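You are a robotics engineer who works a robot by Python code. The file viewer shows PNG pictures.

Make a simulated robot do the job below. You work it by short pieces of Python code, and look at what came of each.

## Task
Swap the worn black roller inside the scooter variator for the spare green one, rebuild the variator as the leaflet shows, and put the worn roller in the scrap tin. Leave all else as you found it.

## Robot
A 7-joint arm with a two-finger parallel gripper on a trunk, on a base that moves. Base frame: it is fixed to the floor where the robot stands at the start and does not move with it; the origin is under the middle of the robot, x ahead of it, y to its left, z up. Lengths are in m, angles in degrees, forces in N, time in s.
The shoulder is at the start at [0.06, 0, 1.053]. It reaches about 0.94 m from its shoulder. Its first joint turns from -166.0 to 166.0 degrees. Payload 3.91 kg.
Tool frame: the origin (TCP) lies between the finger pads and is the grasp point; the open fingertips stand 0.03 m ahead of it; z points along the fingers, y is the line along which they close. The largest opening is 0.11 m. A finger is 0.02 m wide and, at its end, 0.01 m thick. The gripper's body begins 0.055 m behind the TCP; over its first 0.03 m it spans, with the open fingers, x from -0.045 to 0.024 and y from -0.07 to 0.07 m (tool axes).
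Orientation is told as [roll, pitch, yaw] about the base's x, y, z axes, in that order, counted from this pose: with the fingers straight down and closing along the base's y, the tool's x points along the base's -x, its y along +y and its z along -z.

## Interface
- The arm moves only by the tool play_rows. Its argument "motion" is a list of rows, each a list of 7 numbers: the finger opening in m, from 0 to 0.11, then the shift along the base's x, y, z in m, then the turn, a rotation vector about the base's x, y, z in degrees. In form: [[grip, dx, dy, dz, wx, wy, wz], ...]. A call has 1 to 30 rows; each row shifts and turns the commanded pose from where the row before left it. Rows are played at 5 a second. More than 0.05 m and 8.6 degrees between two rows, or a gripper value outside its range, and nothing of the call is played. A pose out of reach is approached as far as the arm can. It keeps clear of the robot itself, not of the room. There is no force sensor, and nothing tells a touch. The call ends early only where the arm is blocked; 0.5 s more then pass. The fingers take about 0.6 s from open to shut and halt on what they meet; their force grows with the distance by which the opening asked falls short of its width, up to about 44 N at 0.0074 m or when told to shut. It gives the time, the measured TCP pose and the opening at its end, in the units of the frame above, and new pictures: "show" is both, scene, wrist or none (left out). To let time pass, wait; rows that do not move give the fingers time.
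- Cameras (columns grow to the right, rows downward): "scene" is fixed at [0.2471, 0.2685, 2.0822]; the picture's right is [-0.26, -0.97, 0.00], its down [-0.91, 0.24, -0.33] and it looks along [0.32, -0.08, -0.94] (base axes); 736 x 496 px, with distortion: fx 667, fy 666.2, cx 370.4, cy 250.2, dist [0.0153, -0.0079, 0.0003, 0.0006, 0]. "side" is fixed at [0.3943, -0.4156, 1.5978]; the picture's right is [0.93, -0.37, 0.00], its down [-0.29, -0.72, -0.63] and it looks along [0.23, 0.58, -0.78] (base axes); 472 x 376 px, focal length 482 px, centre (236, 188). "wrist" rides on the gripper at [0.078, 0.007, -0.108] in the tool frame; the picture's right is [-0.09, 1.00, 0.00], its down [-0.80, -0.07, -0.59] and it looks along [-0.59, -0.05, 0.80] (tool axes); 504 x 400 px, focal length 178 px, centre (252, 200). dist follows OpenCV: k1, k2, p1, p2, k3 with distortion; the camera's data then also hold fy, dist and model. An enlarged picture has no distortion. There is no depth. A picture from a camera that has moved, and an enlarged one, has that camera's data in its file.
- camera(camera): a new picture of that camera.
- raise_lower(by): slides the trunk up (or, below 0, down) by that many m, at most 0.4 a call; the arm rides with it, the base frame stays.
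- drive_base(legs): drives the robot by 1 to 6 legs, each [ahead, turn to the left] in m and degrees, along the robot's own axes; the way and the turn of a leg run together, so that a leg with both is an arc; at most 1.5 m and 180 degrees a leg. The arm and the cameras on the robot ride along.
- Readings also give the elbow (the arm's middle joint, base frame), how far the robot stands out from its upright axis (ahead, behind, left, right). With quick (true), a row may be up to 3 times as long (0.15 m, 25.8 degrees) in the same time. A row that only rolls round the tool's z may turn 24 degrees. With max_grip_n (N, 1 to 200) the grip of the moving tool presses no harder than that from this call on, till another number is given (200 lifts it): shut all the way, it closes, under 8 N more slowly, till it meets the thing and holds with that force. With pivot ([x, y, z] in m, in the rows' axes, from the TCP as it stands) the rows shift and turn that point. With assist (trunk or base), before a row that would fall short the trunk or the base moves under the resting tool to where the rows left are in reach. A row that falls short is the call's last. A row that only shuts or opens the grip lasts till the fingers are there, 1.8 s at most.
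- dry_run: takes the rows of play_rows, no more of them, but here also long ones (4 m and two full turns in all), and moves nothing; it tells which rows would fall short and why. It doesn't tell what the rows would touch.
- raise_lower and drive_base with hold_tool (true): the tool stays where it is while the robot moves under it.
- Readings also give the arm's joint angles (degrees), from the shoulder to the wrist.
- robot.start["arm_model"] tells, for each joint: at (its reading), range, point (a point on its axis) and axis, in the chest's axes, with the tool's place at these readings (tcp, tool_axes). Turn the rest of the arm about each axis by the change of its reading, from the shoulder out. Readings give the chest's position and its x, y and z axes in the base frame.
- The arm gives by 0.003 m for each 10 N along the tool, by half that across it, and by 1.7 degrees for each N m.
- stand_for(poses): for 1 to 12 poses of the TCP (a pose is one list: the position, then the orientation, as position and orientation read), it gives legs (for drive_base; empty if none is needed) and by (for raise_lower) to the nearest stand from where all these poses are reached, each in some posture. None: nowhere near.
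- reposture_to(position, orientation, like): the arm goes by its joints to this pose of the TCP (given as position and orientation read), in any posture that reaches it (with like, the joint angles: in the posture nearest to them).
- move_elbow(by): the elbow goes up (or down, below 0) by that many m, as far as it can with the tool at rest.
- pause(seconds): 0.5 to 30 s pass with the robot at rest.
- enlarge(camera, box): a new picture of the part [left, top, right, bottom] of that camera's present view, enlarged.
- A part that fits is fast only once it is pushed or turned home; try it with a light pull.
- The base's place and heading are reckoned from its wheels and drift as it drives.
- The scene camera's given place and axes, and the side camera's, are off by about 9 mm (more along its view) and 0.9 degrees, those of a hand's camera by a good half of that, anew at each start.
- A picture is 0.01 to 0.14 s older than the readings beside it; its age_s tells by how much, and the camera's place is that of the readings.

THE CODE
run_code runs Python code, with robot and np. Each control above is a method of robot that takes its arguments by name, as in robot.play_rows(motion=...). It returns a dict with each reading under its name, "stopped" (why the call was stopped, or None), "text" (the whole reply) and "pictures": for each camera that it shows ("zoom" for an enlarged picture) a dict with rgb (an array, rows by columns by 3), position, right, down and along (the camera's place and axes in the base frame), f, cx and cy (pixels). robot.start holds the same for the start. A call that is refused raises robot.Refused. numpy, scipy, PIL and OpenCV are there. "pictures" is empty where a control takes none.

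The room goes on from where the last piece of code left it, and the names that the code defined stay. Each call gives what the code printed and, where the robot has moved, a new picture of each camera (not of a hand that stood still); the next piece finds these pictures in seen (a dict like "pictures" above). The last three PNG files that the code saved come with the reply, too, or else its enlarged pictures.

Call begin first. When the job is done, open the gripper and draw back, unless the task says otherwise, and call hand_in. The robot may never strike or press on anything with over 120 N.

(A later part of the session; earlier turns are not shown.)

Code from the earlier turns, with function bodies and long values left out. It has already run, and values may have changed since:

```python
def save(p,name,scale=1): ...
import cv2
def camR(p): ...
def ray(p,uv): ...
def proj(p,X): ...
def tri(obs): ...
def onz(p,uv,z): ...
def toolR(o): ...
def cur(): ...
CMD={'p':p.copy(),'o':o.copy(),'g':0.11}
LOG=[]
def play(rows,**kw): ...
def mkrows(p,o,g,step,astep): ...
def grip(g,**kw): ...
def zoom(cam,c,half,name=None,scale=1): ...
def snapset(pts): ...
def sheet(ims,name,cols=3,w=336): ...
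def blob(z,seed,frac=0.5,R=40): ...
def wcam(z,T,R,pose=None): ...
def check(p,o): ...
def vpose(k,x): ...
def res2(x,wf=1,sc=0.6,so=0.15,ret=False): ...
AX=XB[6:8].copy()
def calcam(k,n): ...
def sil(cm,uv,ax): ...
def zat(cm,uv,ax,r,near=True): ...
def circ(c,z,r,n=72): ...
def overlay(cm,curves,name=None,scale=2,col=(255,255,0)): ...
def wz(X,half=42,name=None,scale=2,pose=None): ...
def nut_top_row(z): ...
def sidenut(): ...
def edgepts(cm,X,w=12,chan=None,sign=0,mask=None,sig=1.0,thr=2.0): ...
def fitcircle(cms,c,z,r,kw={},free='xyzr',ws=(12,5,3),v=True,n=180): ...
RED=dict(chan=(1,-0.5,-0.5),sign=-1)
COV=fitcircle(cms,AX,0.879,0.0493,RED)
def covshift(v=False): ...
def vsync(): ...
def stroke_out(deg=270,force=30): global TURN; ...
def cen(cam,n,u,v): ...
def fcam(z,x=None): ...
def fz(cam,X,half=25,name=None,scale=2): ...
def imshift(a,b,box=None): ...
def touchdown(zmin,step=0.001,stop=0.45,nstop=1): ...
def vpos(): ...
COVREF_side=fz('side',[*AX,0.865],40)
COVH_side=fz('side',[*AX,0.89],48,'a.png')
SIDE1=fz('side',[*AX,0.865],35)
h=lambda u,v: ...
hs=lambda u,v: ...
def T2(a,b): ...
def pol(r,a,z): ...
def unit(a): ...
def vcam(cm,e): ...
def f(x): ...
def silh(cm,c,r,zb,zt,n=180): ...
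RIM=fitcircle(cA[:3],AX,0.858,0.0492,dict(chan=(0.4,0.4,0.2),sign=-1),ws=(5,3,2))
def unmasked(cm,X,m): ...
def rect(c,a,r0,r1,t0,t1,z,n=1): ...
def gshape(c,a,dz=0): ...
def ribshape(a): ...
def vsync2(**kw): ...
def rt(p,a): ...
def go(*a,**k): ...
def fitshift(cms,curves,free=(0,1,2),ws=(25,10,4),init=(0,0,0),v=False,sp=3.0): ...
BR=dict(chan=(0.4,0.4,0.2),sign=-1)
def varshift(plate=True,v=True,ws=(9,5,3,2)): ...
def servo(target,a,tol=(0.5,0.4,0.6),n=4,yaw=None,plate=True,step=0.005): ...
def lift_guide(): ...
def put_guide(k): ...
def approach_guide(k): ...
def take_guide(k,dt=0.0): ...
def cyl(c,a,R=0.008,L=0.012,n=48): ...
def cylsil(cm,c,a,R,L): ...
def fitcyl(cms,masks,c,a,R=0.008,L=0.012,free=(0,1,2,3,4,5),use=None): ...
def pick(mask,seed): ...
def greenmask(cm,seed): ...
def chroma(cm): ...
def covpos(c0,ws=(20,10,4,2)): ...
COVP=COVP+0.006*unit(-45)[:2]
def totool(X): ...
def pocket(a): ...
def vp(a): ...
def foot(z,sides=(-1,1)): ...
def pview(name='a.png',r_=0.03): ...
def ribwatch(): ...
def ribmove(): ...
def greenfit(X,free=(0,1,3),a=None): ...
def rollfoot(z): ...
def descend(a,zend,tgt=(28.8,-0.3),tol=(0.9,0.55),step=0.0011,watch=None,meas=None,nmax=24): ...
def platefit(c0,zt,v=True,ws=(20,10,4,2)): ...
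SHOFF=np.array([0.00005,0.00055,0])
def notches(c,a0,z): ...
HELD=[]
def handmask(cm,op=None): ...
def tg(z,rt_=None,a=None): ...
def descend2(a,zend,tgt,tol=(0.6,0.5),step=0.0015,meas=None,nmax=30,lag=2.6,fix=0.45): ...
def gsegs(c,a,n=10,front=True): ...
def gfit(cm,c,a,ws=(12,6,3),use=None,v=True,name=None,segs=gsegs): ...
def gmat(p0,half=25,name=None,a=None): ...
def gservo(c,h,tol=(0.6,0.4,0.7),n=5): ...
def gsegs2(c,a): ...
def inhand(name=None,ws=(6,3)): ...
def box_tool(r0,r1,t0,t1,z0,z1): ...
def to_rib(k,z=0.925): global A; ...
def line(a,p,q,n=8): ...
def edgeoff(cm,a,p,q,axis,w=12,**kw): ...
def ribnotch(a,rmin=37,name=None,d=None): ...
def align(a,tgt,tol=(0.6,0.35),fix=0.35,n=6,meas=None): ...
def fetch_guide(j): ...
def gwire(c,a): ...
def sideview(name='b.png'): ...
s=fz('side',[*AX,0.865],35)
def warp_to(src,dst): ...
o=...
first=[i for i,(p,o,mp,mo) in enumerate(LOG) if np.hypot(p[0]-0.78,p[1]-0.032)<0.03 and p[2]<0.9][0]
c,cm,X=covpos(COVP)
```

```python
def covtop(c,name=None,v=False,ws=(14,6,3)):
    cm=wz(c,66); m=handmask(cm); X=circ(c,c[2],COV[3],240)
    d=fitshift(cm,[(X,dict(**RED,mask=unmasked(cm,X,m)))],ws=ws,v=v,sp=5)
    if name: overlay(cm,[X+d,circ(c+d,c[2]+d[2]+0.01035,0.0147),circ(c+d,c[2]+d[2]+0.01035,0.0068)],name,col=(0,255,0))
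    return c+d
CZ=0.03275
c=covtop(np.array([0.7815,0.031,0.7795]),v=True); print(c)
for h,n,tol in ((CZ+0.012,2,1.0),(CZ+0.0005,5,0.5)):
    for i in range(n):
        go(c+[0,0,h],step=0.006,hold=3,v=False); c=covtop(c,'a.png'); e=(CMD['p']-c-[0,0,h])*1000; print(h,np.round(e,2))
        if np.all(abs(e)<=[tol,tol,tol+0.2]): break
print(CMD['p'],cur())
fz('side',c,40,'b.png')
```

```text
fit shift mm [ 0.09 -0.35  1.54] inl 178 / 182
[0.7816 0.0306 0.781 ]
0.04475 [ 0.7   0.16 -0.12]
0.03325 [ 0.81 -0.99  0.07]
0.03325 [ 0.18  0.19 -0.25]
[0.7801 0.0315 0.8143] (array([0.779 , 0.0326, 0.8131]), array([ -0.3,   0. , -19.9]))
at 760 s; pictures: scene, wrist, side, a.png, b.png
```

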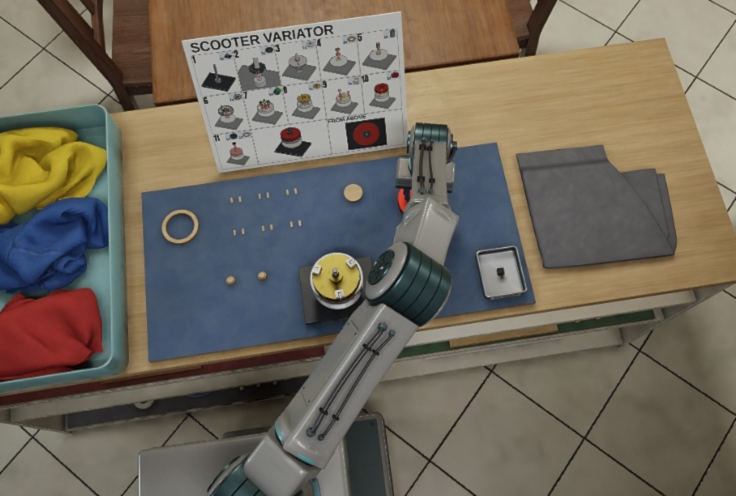

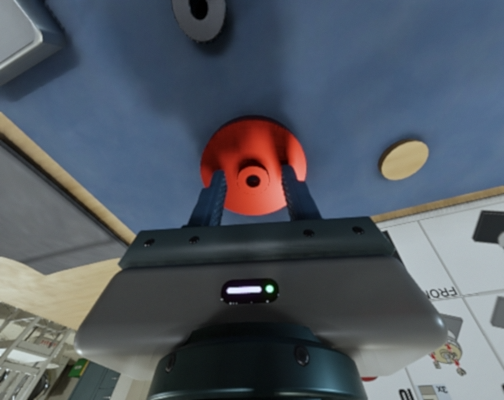

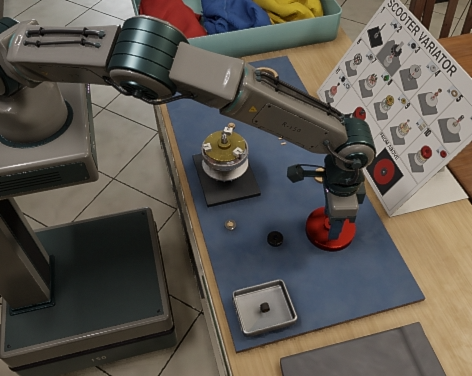

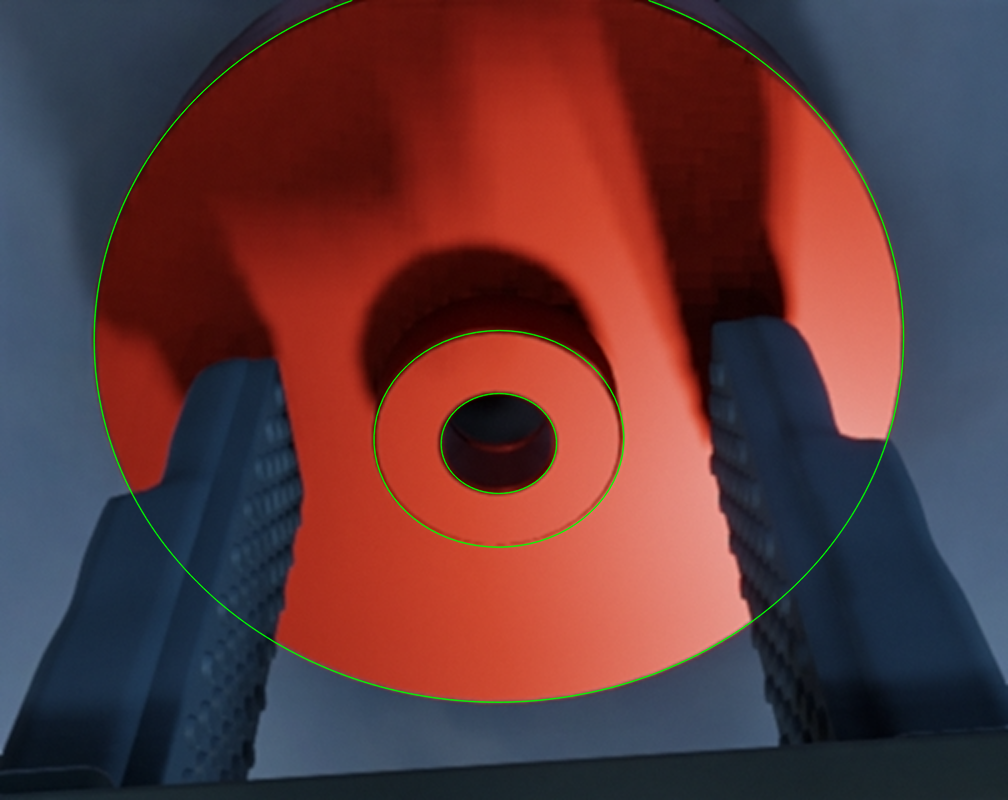

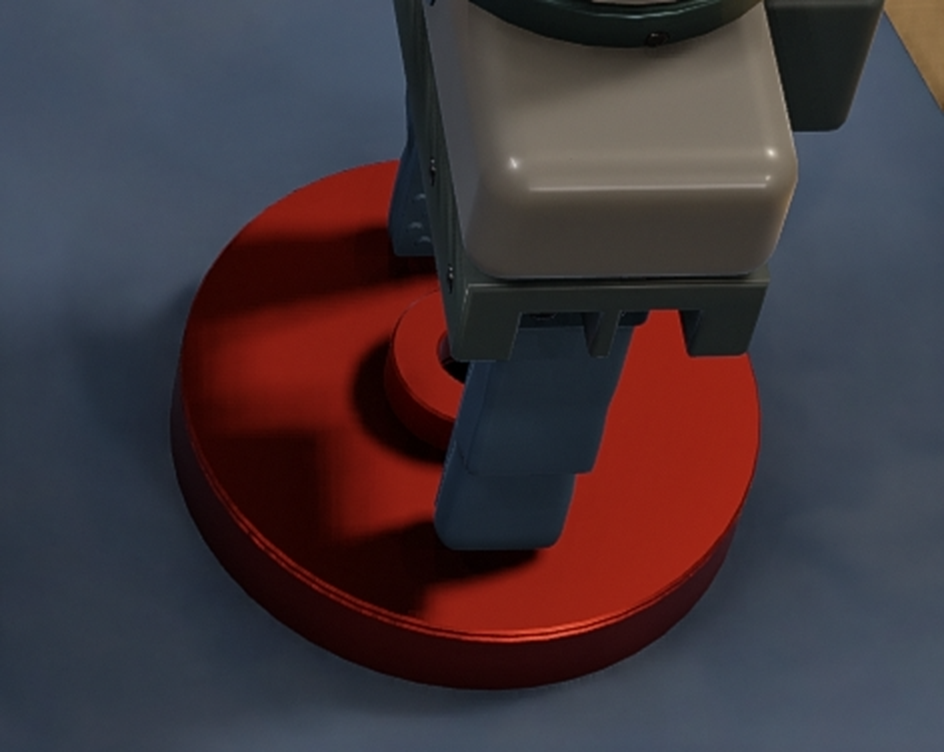

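```python
go(d=[0,0,-0.0008],hold=3,v=False); c=covtop(c); print((c-CMD['p'])*1000)
grip(0.0,max_grip_n=25); c=covtop(c); print((c-CMD['p'])*1000)
go(d=[0,0,0.03],step=0.008,hold=2); c=covtop(c+[0,0,0.03],'a.png'); print((c-CMD['p'])*1000)
CH=totool(c); print('in tool',CH)
fz('side',c,40,'b.png')
```

```text
[ -0.2234  -0.1224 -32.9172]
grip 0.0 -> 0.0272 err mm [-0.9  1.  -0.8] None
[ -0.2136   0.2208 -32.6283]
cmd [0.7801 0.0315 0.8435] [  0.   0. -20.] err mm [-0.9  0.9 -0.2] [-0.3  0.   0.1] open 0.0272 j7 0.3
[ -0.3078   0.2555 -32.572 ]
in tool [ 0.3766  0.1348 32.572 ]
at 764 s; pictures: scene, wrist, side, a.png, b.png
```

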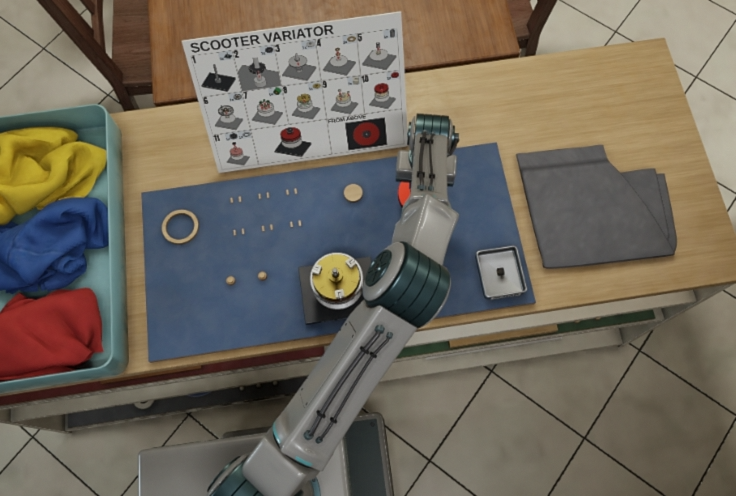

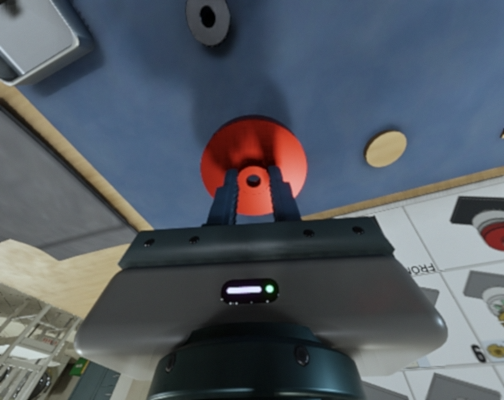

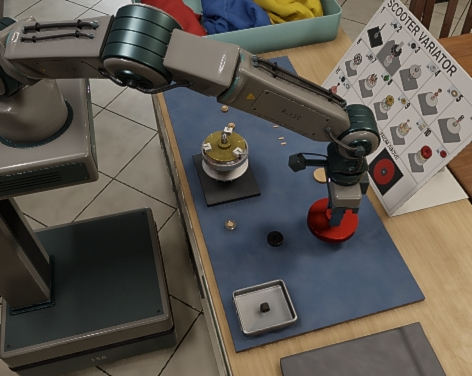

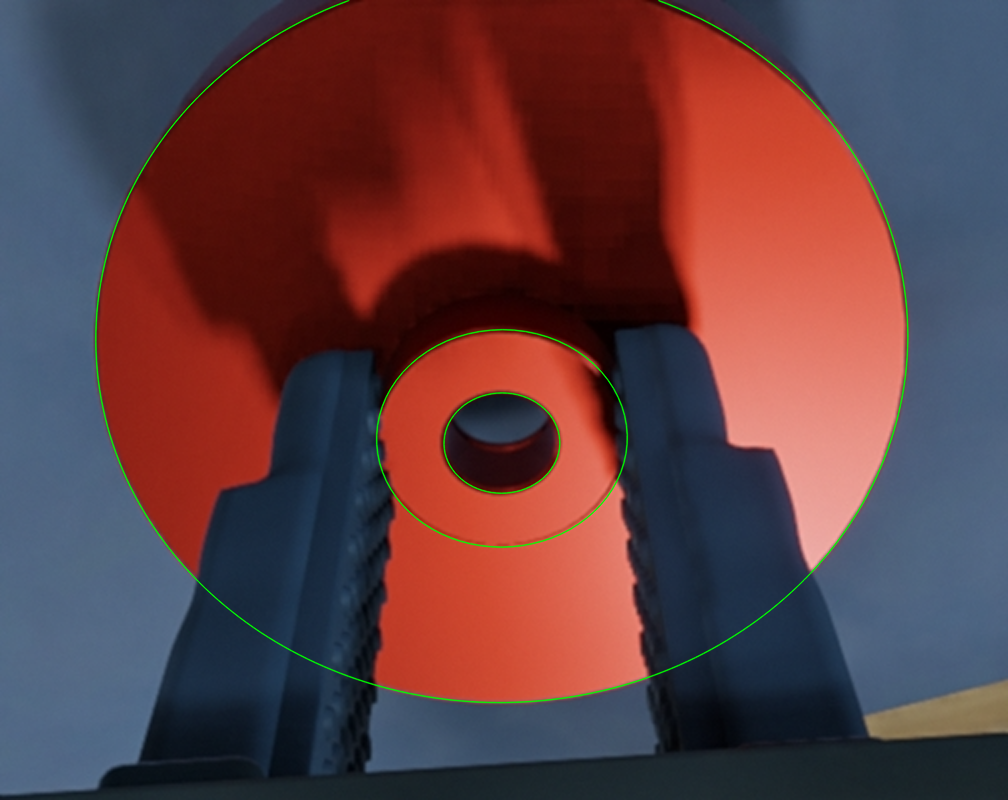

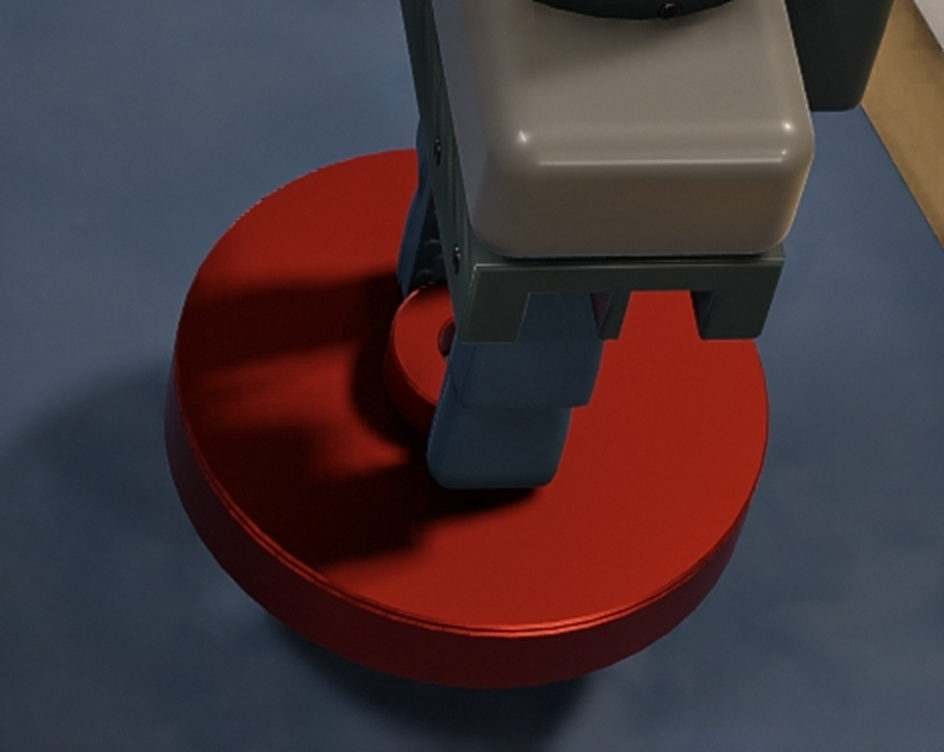

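```python
t_=np.linspace(0,2*np.pi,60)
HELD[:]=[np.concatenate([np.stack([CH[0]/1000+0.0502*np.cos(t_),CH[1]/1000+0.0502*np.sin(t_),np.full(60,z)],1) for z in (0.0315,0.0488)])]
go([CMD['p'][0],CMD['p'][1],0.975],v=False)
go([*AX,0.975],yaw=-80,v=False,hold=2)
go([*AX,0.950],step=0.01,hold=3)
cm=wz([*AX,0.865],70); m=handmask(cm)
overlay(cm,[circ(RIM,RIM[2],RIM[3],120)],'a.png',col=(0,255,0))
s=fz('side',[*AX,0.885],45)
cc=CMD['p']+toolR(CMD['o'])@CH/1000
overlay(s,[circ(cc,cc[2],0.0494),circ(cc,cc[2]+0.01035,0.0068),circ(RIM,RIM[2],RIM[3],120)],'b.png',col=(0,255,0))
```

```text
cmd [0.6288 0.2463 0.95  ] [  0.   0. -80.] err mm [ 0.6  2.5 -1.9] [-0.1  0.3  0. ] open 0.0272 j7 66.0
at 769 s; pictures: scene, wrist, side, a.png, b.png
```

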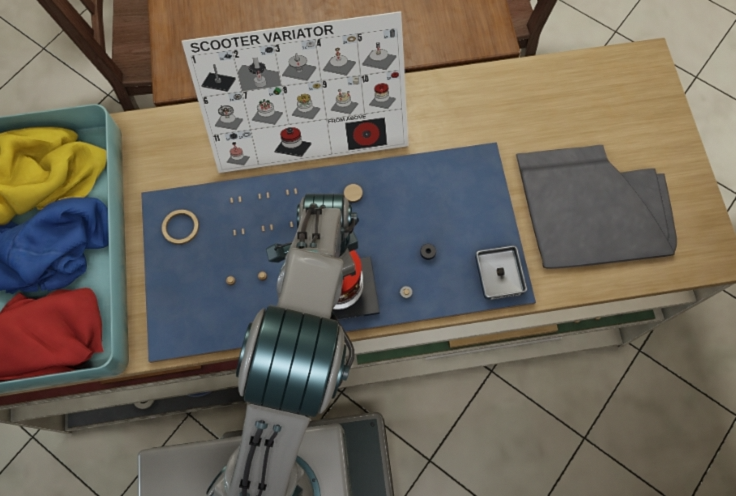

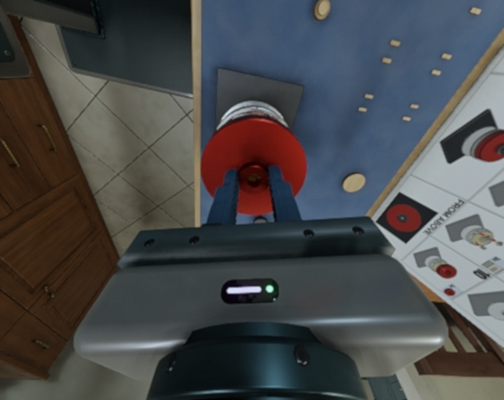

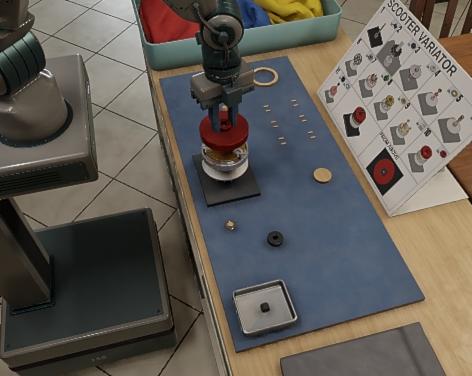

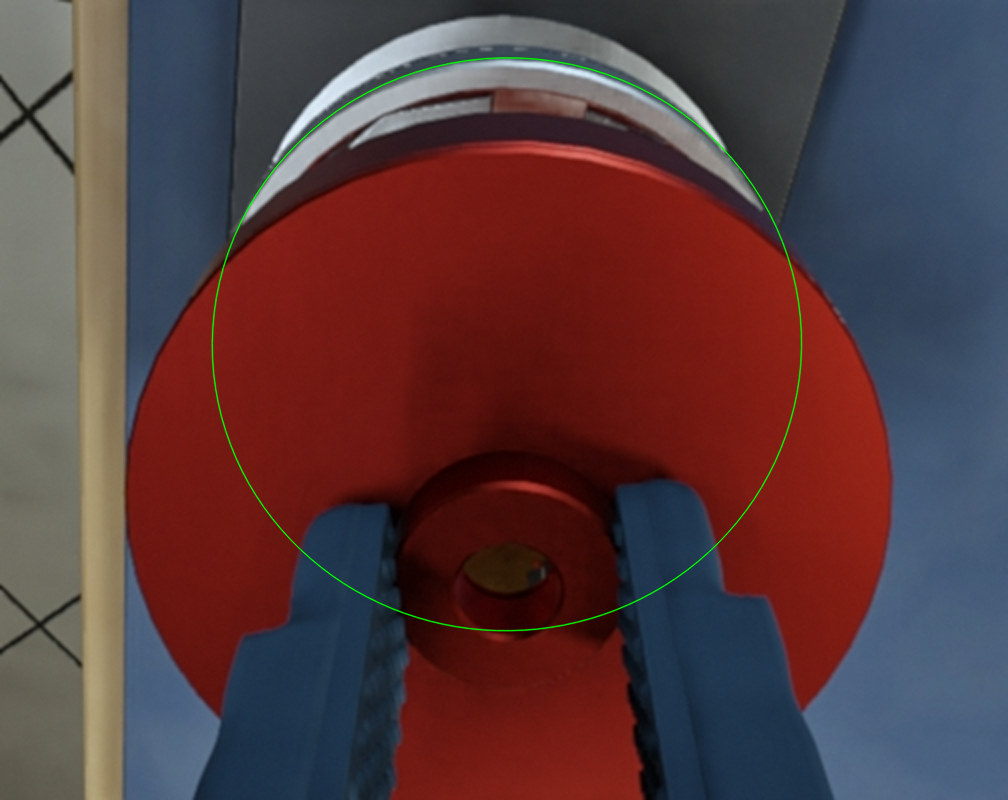

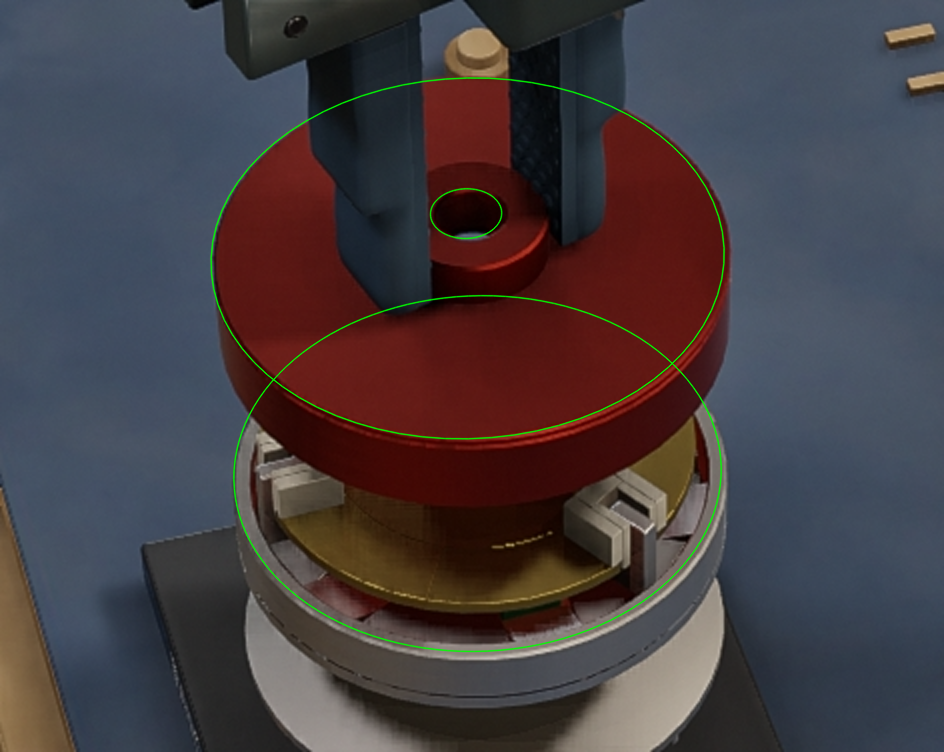

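```python
def sidecov(s,c,name=None,ws=(10,5,3,2)):
    "cover's silhouette in the side picture; x,y free, z held"
    X=silh(s,c,0.0496,c[2]-0.0152,c[2],240); p=proj(s,X)
    # leave out the places where the silhouette jumps, and the stretch behind the fingers
    ang=np.degrees(np.arctan2(X[:,1]-c[1],X[:,0]-c[0])); az=np.degrees(np.arctan2(c[1]-s['position'][1],c[0]-s['position'][0])); da=abs((ang-az+180)%360-180)
    m=((da>42)&(da<82))|(da>98)
    d=fitshift(s,[(X,dict(chan=(1,-0.5,-0.5),sign=-1,mask=m,thr=1.5))],free=(0,1),ws=ws,sp=8,v=False)
    if name: overlay(s,[X+d],name,col=(0,255,0))
    return d
print('ref',sidecov(COVREF_side,COV[:3],'a.png')*1000)
print('held at removal',COVH_side.get('cmd'))
print('now',sidecov(s,cc,'b.png')*1000)
```

```text
ref [-0.0717 -2.6623  0.    ]
held at removal None
now [-0.0982 -2.9341  0.    ]
at 769 s; pictures: a.png, b.png
```

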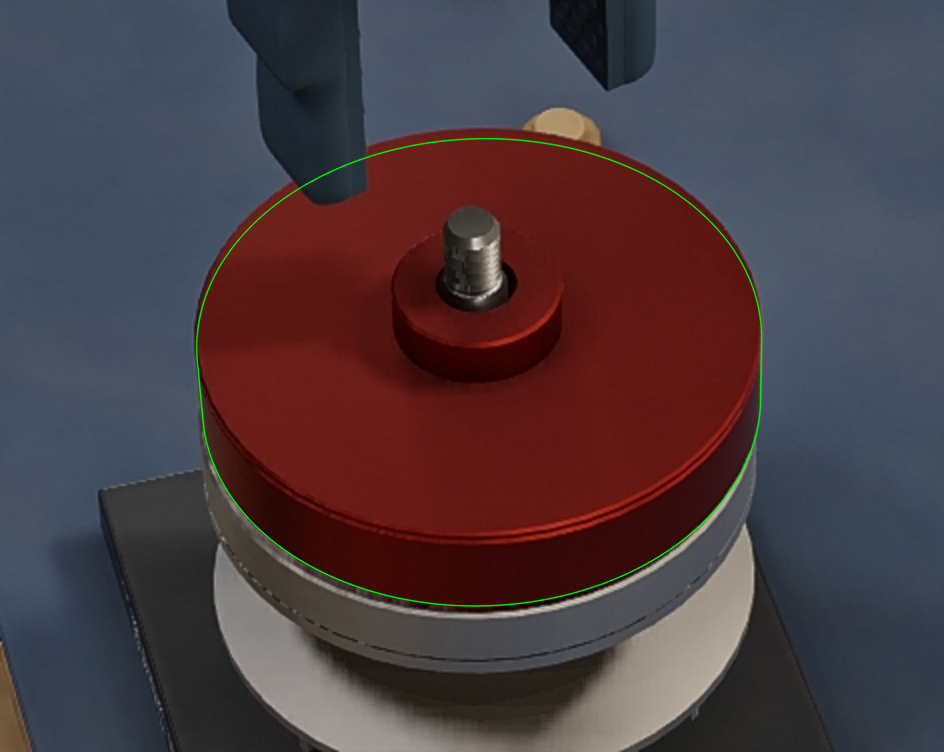

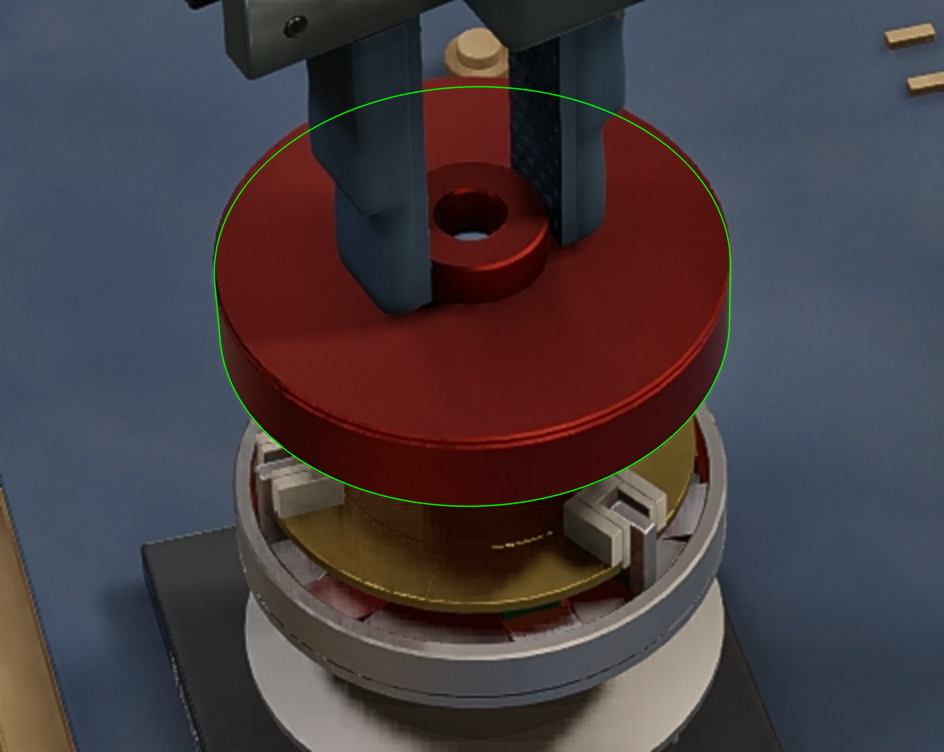

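```python
def sidecov(s,c,name=None,ws=(10,5,3,2)):
    X=silh(s,c,0.0497,c[2]-0.0176,c[2],240)
    ang=np.degrees(np.arctan2(X[:,1]-c[1],X[:,0]-c[0])); az=np.degrees(np.arctan2(c[1]-s['position'][1],c[0]-s['position'][0])); da=abs((ang-az+180)%360-180)
    m=((da>42)&(da<82))|(da>98)
    d=fitshift(s,[(X,dict(chan=(1,-0.5,-0.5),sign=-1,mask=m,thr=1.5))],free=(0,1),ws=ws,sp=8,v=False)
    if name: overlay(s,[X+d],name,col=(0,255,0))
    return d
SB=sidecov(COVREF_side,COV[:3])-np.array([0.0003,0,0]); print('bias',SB*1000)
def covheld(name=None,v=False):
    cc=CMD['p']+toolR(CMD['o'])@CH/1000
    s=fz('side',[*AX,0.885],45); ds=sidecov(s,cc,name and 'b.png')-SB
    cm=wz([*AX,0.865],70); m=handmask(cm); rc=np.array([RIM[0]-SHOFF[0],RIM[1]-SHOFF[1],RIM[2]]); X=circ(rc,rc[2],RIM[3],360); mk=unmasked(cm,X,m)
    us=cc-s['position']; us/=us[2]
    if mk.sum()>25:
        d=fitshift(cm,[(X,dict(**BR,mask=mk,thr=4))],free=(0,1),ws=(9,5,3,2),sp=8); dw=-d
        if name: overlay(cm,[X+d],'a.png',col=(0,255,0))
        uw=X[mk].mean(0)-cm['position']; uw/=uw[2]
        z=-((ds-dw)[:2]@(us-uw)[:2])/((us-uw)[:2]@(us-uw)[:2])
        a_,b_=ds+z*us,dw+z*uw
        if v: print('side',np.round(a_*1000,2),'wrist',np.round(b_*1000,2),'n',mk.sum())
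        e=(a_+b_)/2
    else:
        e=ds
        if v: print('side only')
    P=cc+e; return np.round(np.array([P[0]-AX[0],P[1]-AX[1],P[2]-COV[2]])*1000,2)
print(covheld('x',True), (CMD['p']-[*AX,0.91])*1000)
```

```text
bias [ 0.2713 -0.4194  0.    ]
side [ 0.39 -0.21 -0.05] wrist [-0.04 -0.1  -0.05] n 107
[ 0.24  0.24 40.03] [ 0.  0. 40.]
at 769 s; pictures: b.png, a.png
```

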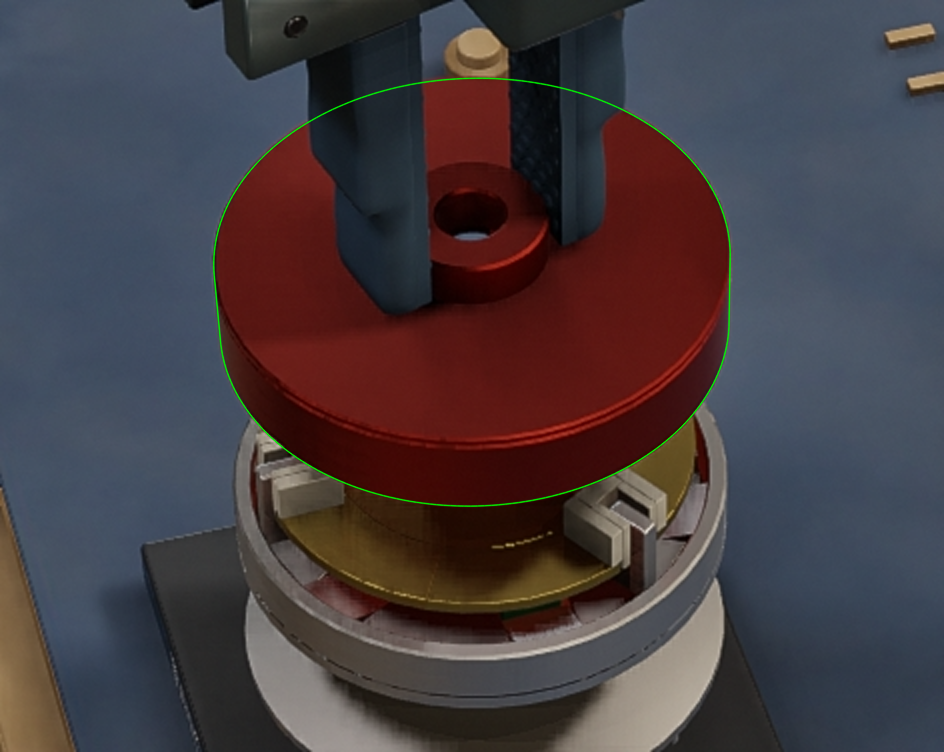

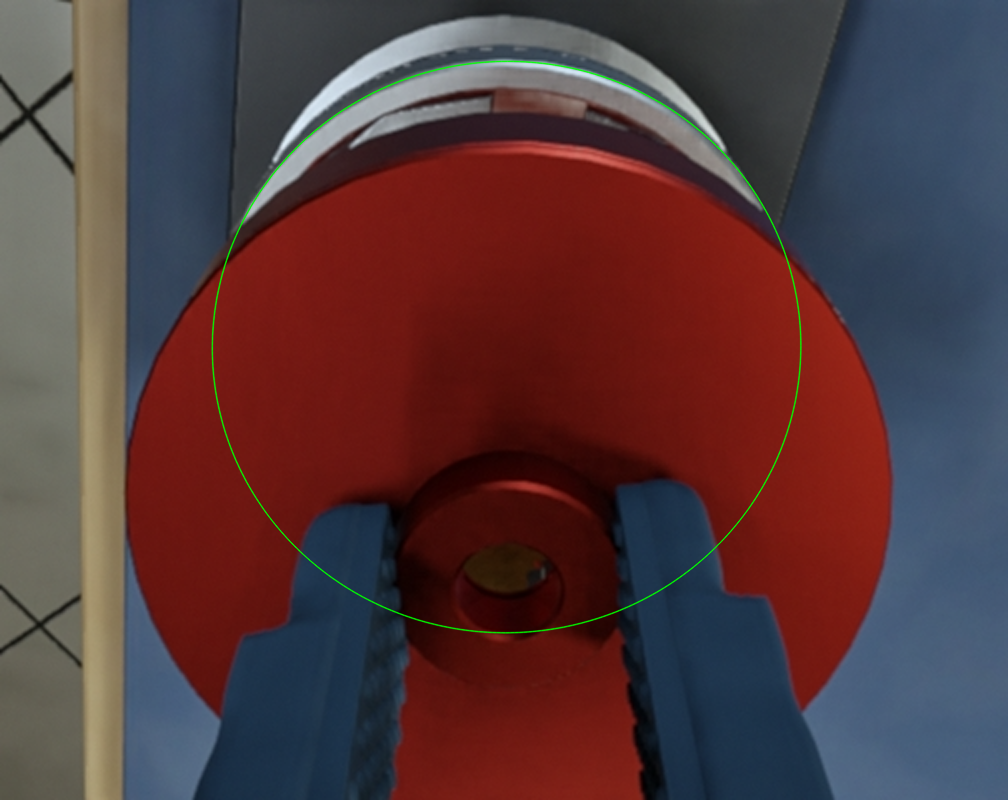

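```python
mc=lambda: covheld()+[0,0,910]
res=descend2(0,928.5,(0,0),tol=(0.8,0.8),step=0.0025,meas=mc,lag=2.8); print(res)
print(covheld('x',True))
```

```text
[  0.    0.  947.5] [ -0.94   0.5  948.15]
[  0.45   0.   947.5 ] [ -0.19  -0.78 947.82]
[  0.45   0.   945.  ] [ -0.57  -0.58 945.78]
[  0.45   0.   942.5 ] [ -0.58  -0.06 943.48]
[  0.45   0.   940.  ] [ -0.3   -0.1  941.38]
[  0.45   0.   937.5 ] [  0.18  -0.16 938.42]
[  0.45   0.   935.  ] [  0.02  -0.05 936.02]
[  0.45   0.   932.5 ] [ -1.13  -0.69 933.22]
[  0.9   0.  932.5] [ -0.73   0.28 933.97]
[  0.9   0.  930. ] [ -0.53   0.18 931.15]
[  0.9   0.  927.5] [ -0.42   0.16 929.41]
[  0.9   0.  925. ] [  0.16  -0.22 926.94]
('end', array([  0.16,  -0.22, 926.94]))
side [-0.57 -0.69  1.86] wrist [-1.03 -0.55  1.86] n 72
[ 0.17 -0.23 16.94]
at 785 s; pictures: scene, wrist, side, b.png, a.png
```

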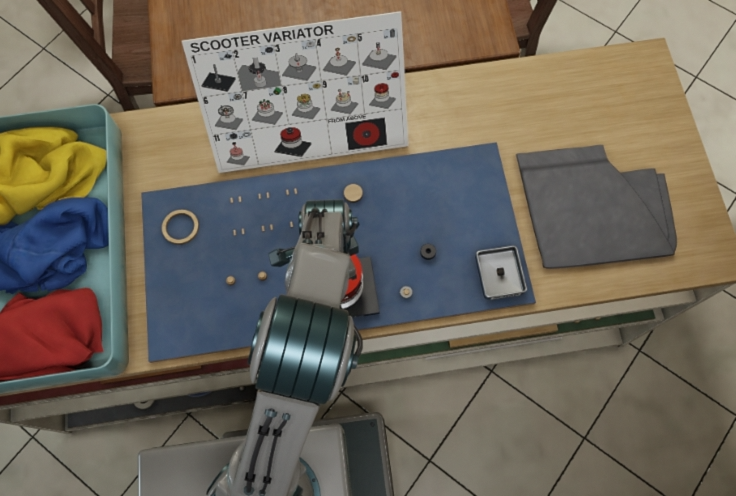

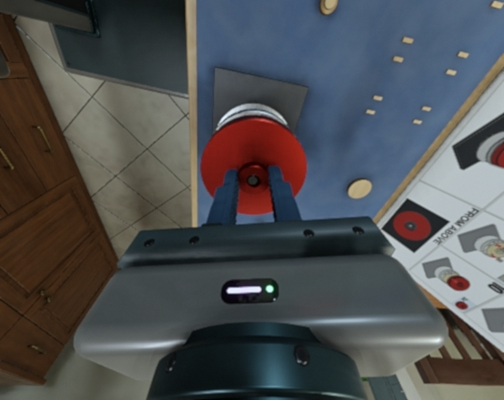

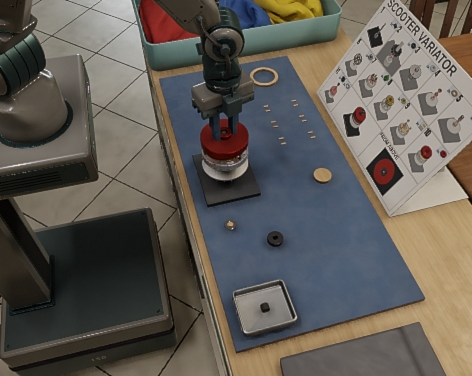

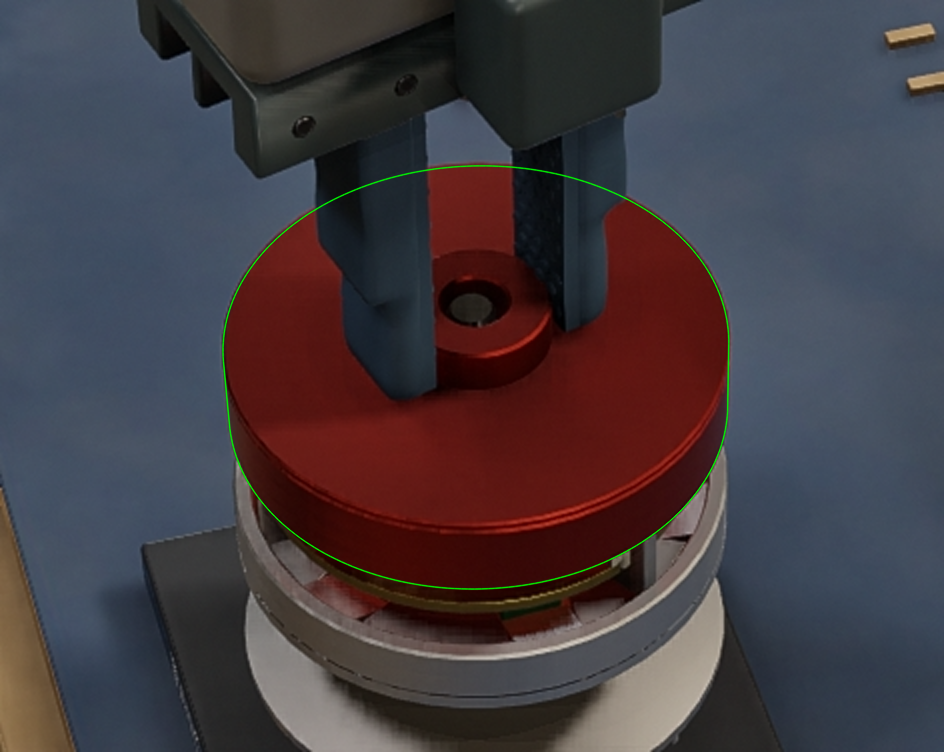

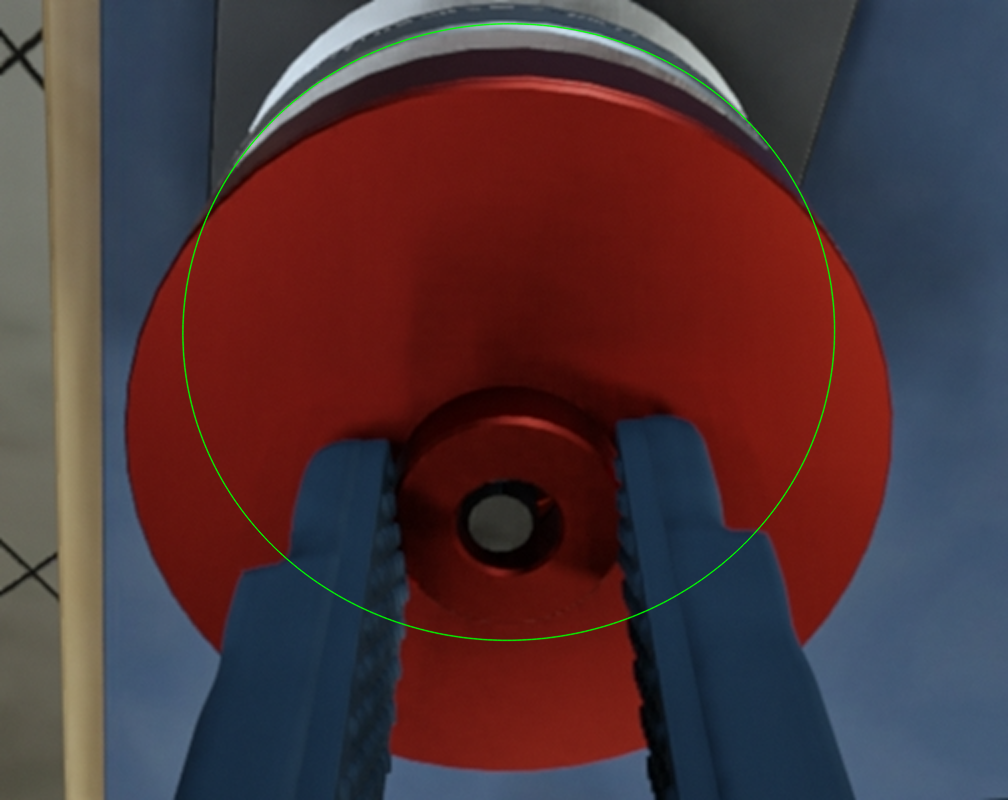

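```python
def tipoff(dz,name=None):
    "cover hole minus shaft tip (x,y in mm); dz: true minus commanded height"
    cm=wz([*AX,0.9028],22); cm['position']=cm['position']+[0,0,dz]
    X=circ(AX,0.9028,0.004,90); d=fitshift(cm,[(X,dict(chan=(0,0.5,0.5),sign=-1,thr=1.0))],free=(0,1),ws=(25,10,5,3),sp=8)
    cc=CMD['p']+toolR(CMD['o'])@CH/1000+[0,0,dz]
    if name: overlay(cm,[X+d,circ(cc,cc[2]+0.01035,0.0068)],name,col=(0,255,0))
    return (cc[:2]-np.array(AX)-d[:2])*1000
p=mc(); print(p, tipoff(p[2]/1000-CMD['p'][2],'a.png'))
align(0,(-0.8,-0.45),tol=(0.4,0.4),meas=mc,fix=0.4)
p=mc(); print(p, tipoff(p[2]/1000-CMD['p'][2],'b.png'))
```

```text
[  0.16  -0.22 926.95] [1.0574 0.606 ]
[  0.5   0.  925. ] [ -0.16  -0.11 926.55]
[  0.1   0.  925. ] [ -0.67   0.08 926.19]
[  0.1  -0.4 925. ] [ -1.17  -0.9  926.01]
[  0.1   0.  925. ] [ -1.21  -0.86 926.02]
[  0.5   0.4 925. ] [ -0.58   0.1  926.38]
[  0.5   0.  925. ] [ -0.49   0.06 926.04]
[ -0.45   0.06 926.03] [0.1051 0.9703]
at 791 s; pictures: scene, wrist, side, a.png, b.png
```

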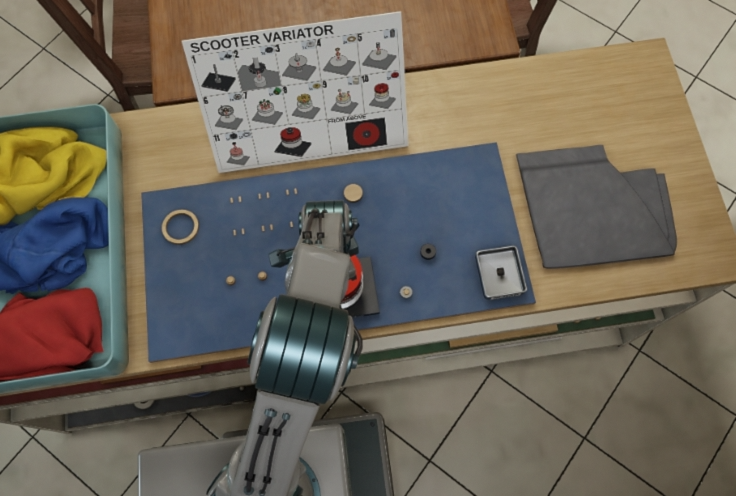

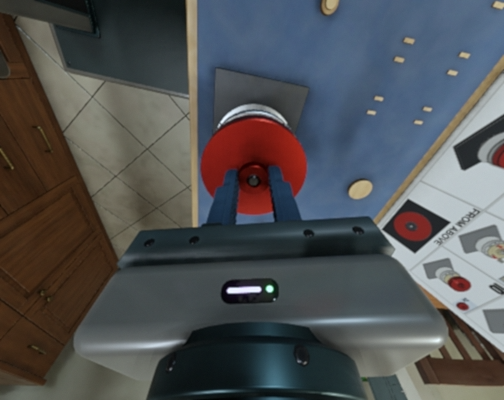

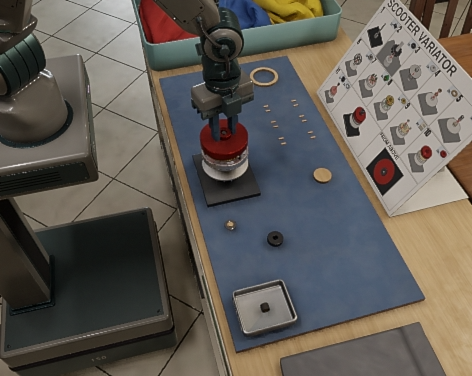

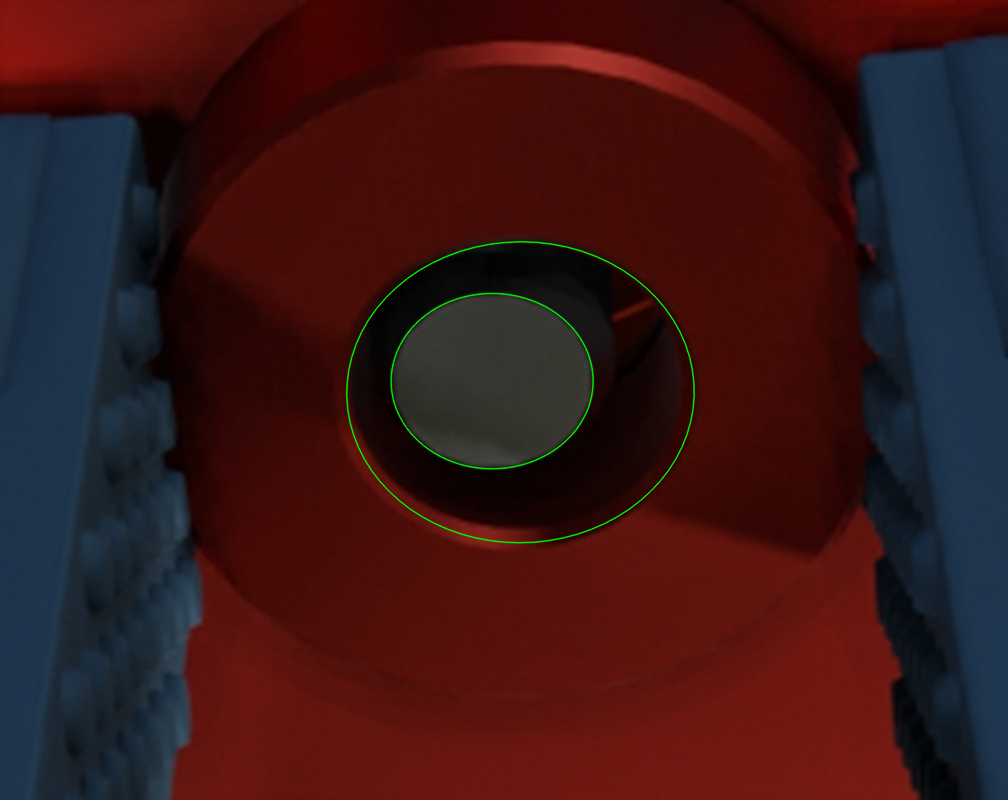

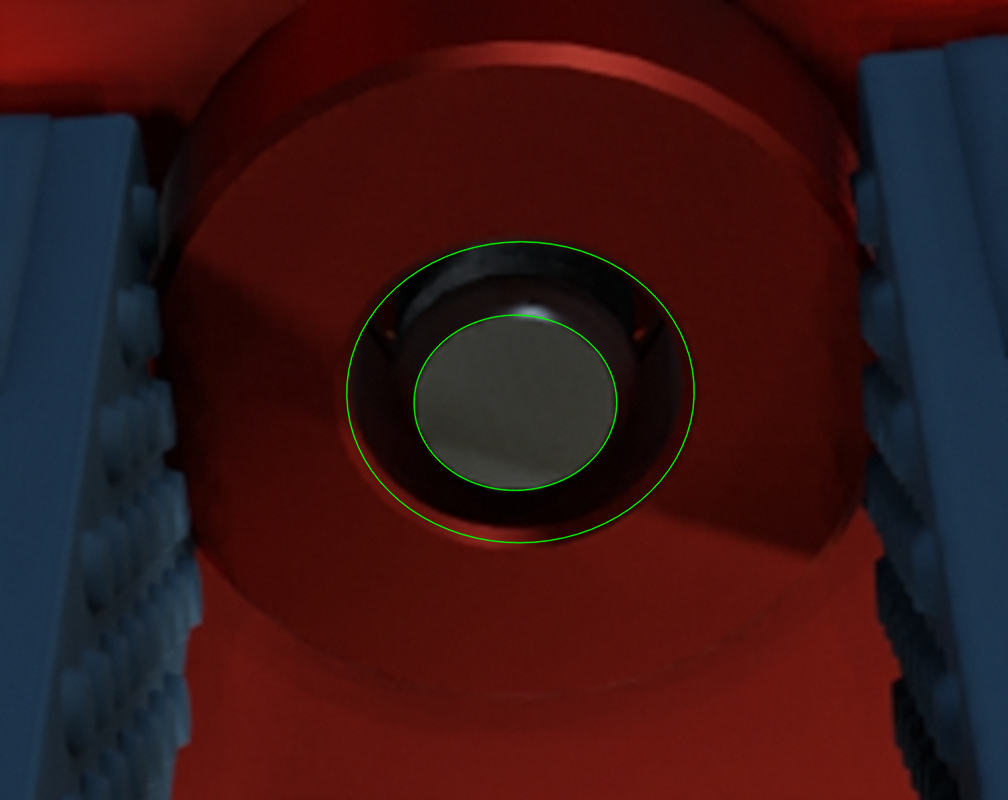

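```python
s=fz('side',[*AX,0.9028],10)
s2=dict(s); s2['rgb']=np.clip(255*(s['rgb']/255.)**0.55,0,255).astype(np.uint8)
X=circ(AX,0.9028,0.004,90); d1=fitshift(s2,[(X,dict(chan=(0,0.5,0.5),sign=-1,thr=0.5))],free=(0,1),ws=(20,10,5,3),sp=8,v=True)
Xh=circ(AX,0.9028,0.0068,120); d2=fitshift(s2,[(Xh,dict(chan=(1,0,0),sign=1,thr=0.5))],free=(0,1),ws=(20,10,5,3),sp=8,v=True)
overlay(s2,[X+d1,Xh+d2],'a.png',col=(0,255,0)); print((d2-d1)*1000)
us=np.array([*AX,0.9028])-s['position']; print(us/us[2])
```

```text
fit shift mm [0.24 0.1  0.  ] inl 79 / 83
fit shift mm [0.09 0.67 0.  ] inl 45 / 77
[-0.1567  0.5713  0.    ]
[-0.3197 -0.9548  1.    ]
at 791 s; pictures: a.png
```

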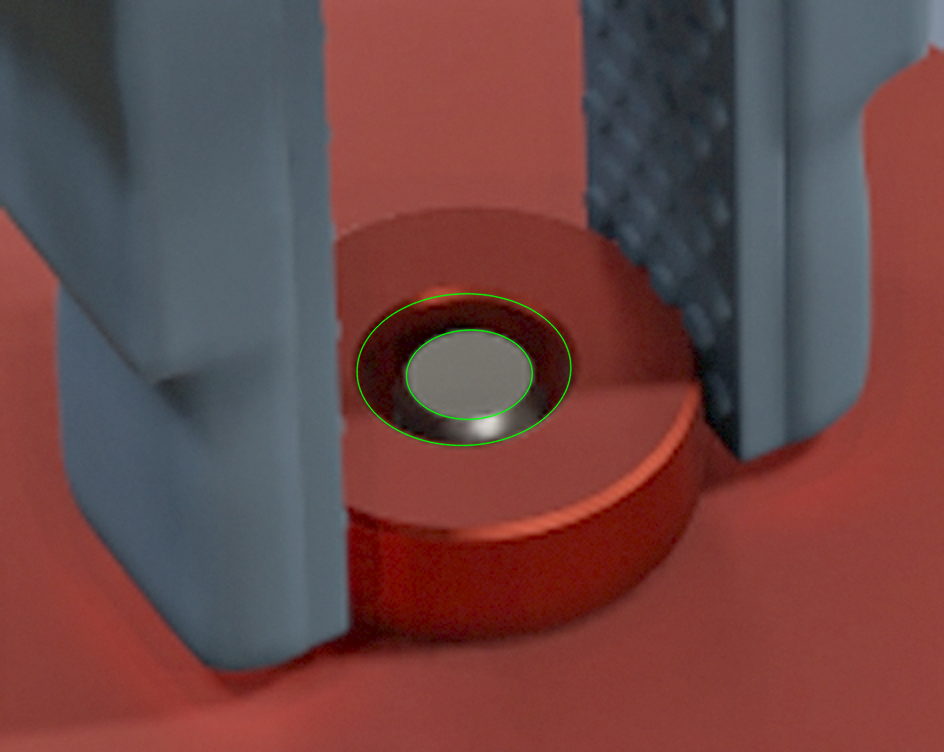

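```python
MT0=[np.zeros(3),np.zeros(3)]; LASTE=[np.zeros(3)]
def mt_raw():
    cc=CMD['p']+toolR(CMD['o'])@CH/1000
    s=fz('side',[*AX,0.885],45); ds=sidecov(s,cc); us=cc-s['position']; us/=us[2]
    cm=wz([*AX,0.9028],22); X=circ(AX,0.9028,0.004,90)
    cm2=dict(cm); cm2['rgb']=np.clip(255*(cm['rgb']/255.)**0.6,0,255).astype(np.uint8)
    im=cm['rgb'].astype(float); sat=(im.max(2)-im.min(2))/(im.max(2)+1)
    d=fitshift(cm2,[(X,dict(chan=(0,0.5,0.5),sign=-1,thr=0.8))],free=(0,1),ws=(22,10,5,3),sp=8,init=LASTE[0]); LASTE[0]=d
    uw=np.array([*AX,0.9028])-cm['position']; uw/=uw[2]
    return cc,ds,us,-d,uw,cm,X+d
cc,ds,us,dw,uw,cm,X=mt_raw()
Ptrue=np.array([AX[0],AX[1]+0.00048,COV[2]+0.0152]); e=Ptrue-cc
MT0=[ds+e[2]*us-e,dw+e[2]*uw-e]; print(MT0)
def mt(name=None):
    cc,ds,us,dw,uw,cm,X=mt_raw(); ds=ds-MT0[0]; dw=dw-MT0[1]
    z=-((ds-dw)[:2]@(us-uw)[:2])/((us-uw)[:2]@(us-uw)[:2]); a_,b_=ds+z*us,dw+z*uw
    if np.linalg.norm(a_-b_)>0.0008: print('   disagree',np.round((a_-b_)*1000,2))
    if name: overlay(cm,[X],name,col=(0,255,0))
    P=cc+0.3*a_+0.7*b_; return np.round(np.array([P[0]-AX[0],P[1]-AX[1],P[2]-COV[2]+0.91])*1000,2)
print(mt())
res=descend2(0,919,(0,0),tol=(0.6,0.6),step=0.0013,meas=mt,lag=2.4,fix=0.35); print(res)
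mt('a.png'); fz('side',[*AX,0.875],40,'b.png')
```

```text
[array([ 0.    , -0.0001,  0.    ]), array([ 0.0002, -0.    ,  0.    ])]
[  0.     0.48 925.21]
[  0.5   0.  923.7] [  0.77  -0.97 924.65]
[  0.15   0.35 923.7 ] [  0.09   0.31 924.3 ]
[  0.15   0.35 922.4 ] [  0.22   0.19 923.8 ]
[  0.15   0.35 921.1 ] [ -0.08   0.43 921.78]
[  0.15   0.35 919.8 ] [ -0.01   0.44 920.43]
[  0.15   0.35 918.5 ] [ -0.5    0.36 919.25]
[  0.15   0.35 917.2 ] [ -0.43   0.34 918.27]
('end', array([ -0.43,   0.34, 918.27]))
at 798 s; pictures: scene, wrist, side, a.png, b.png
```

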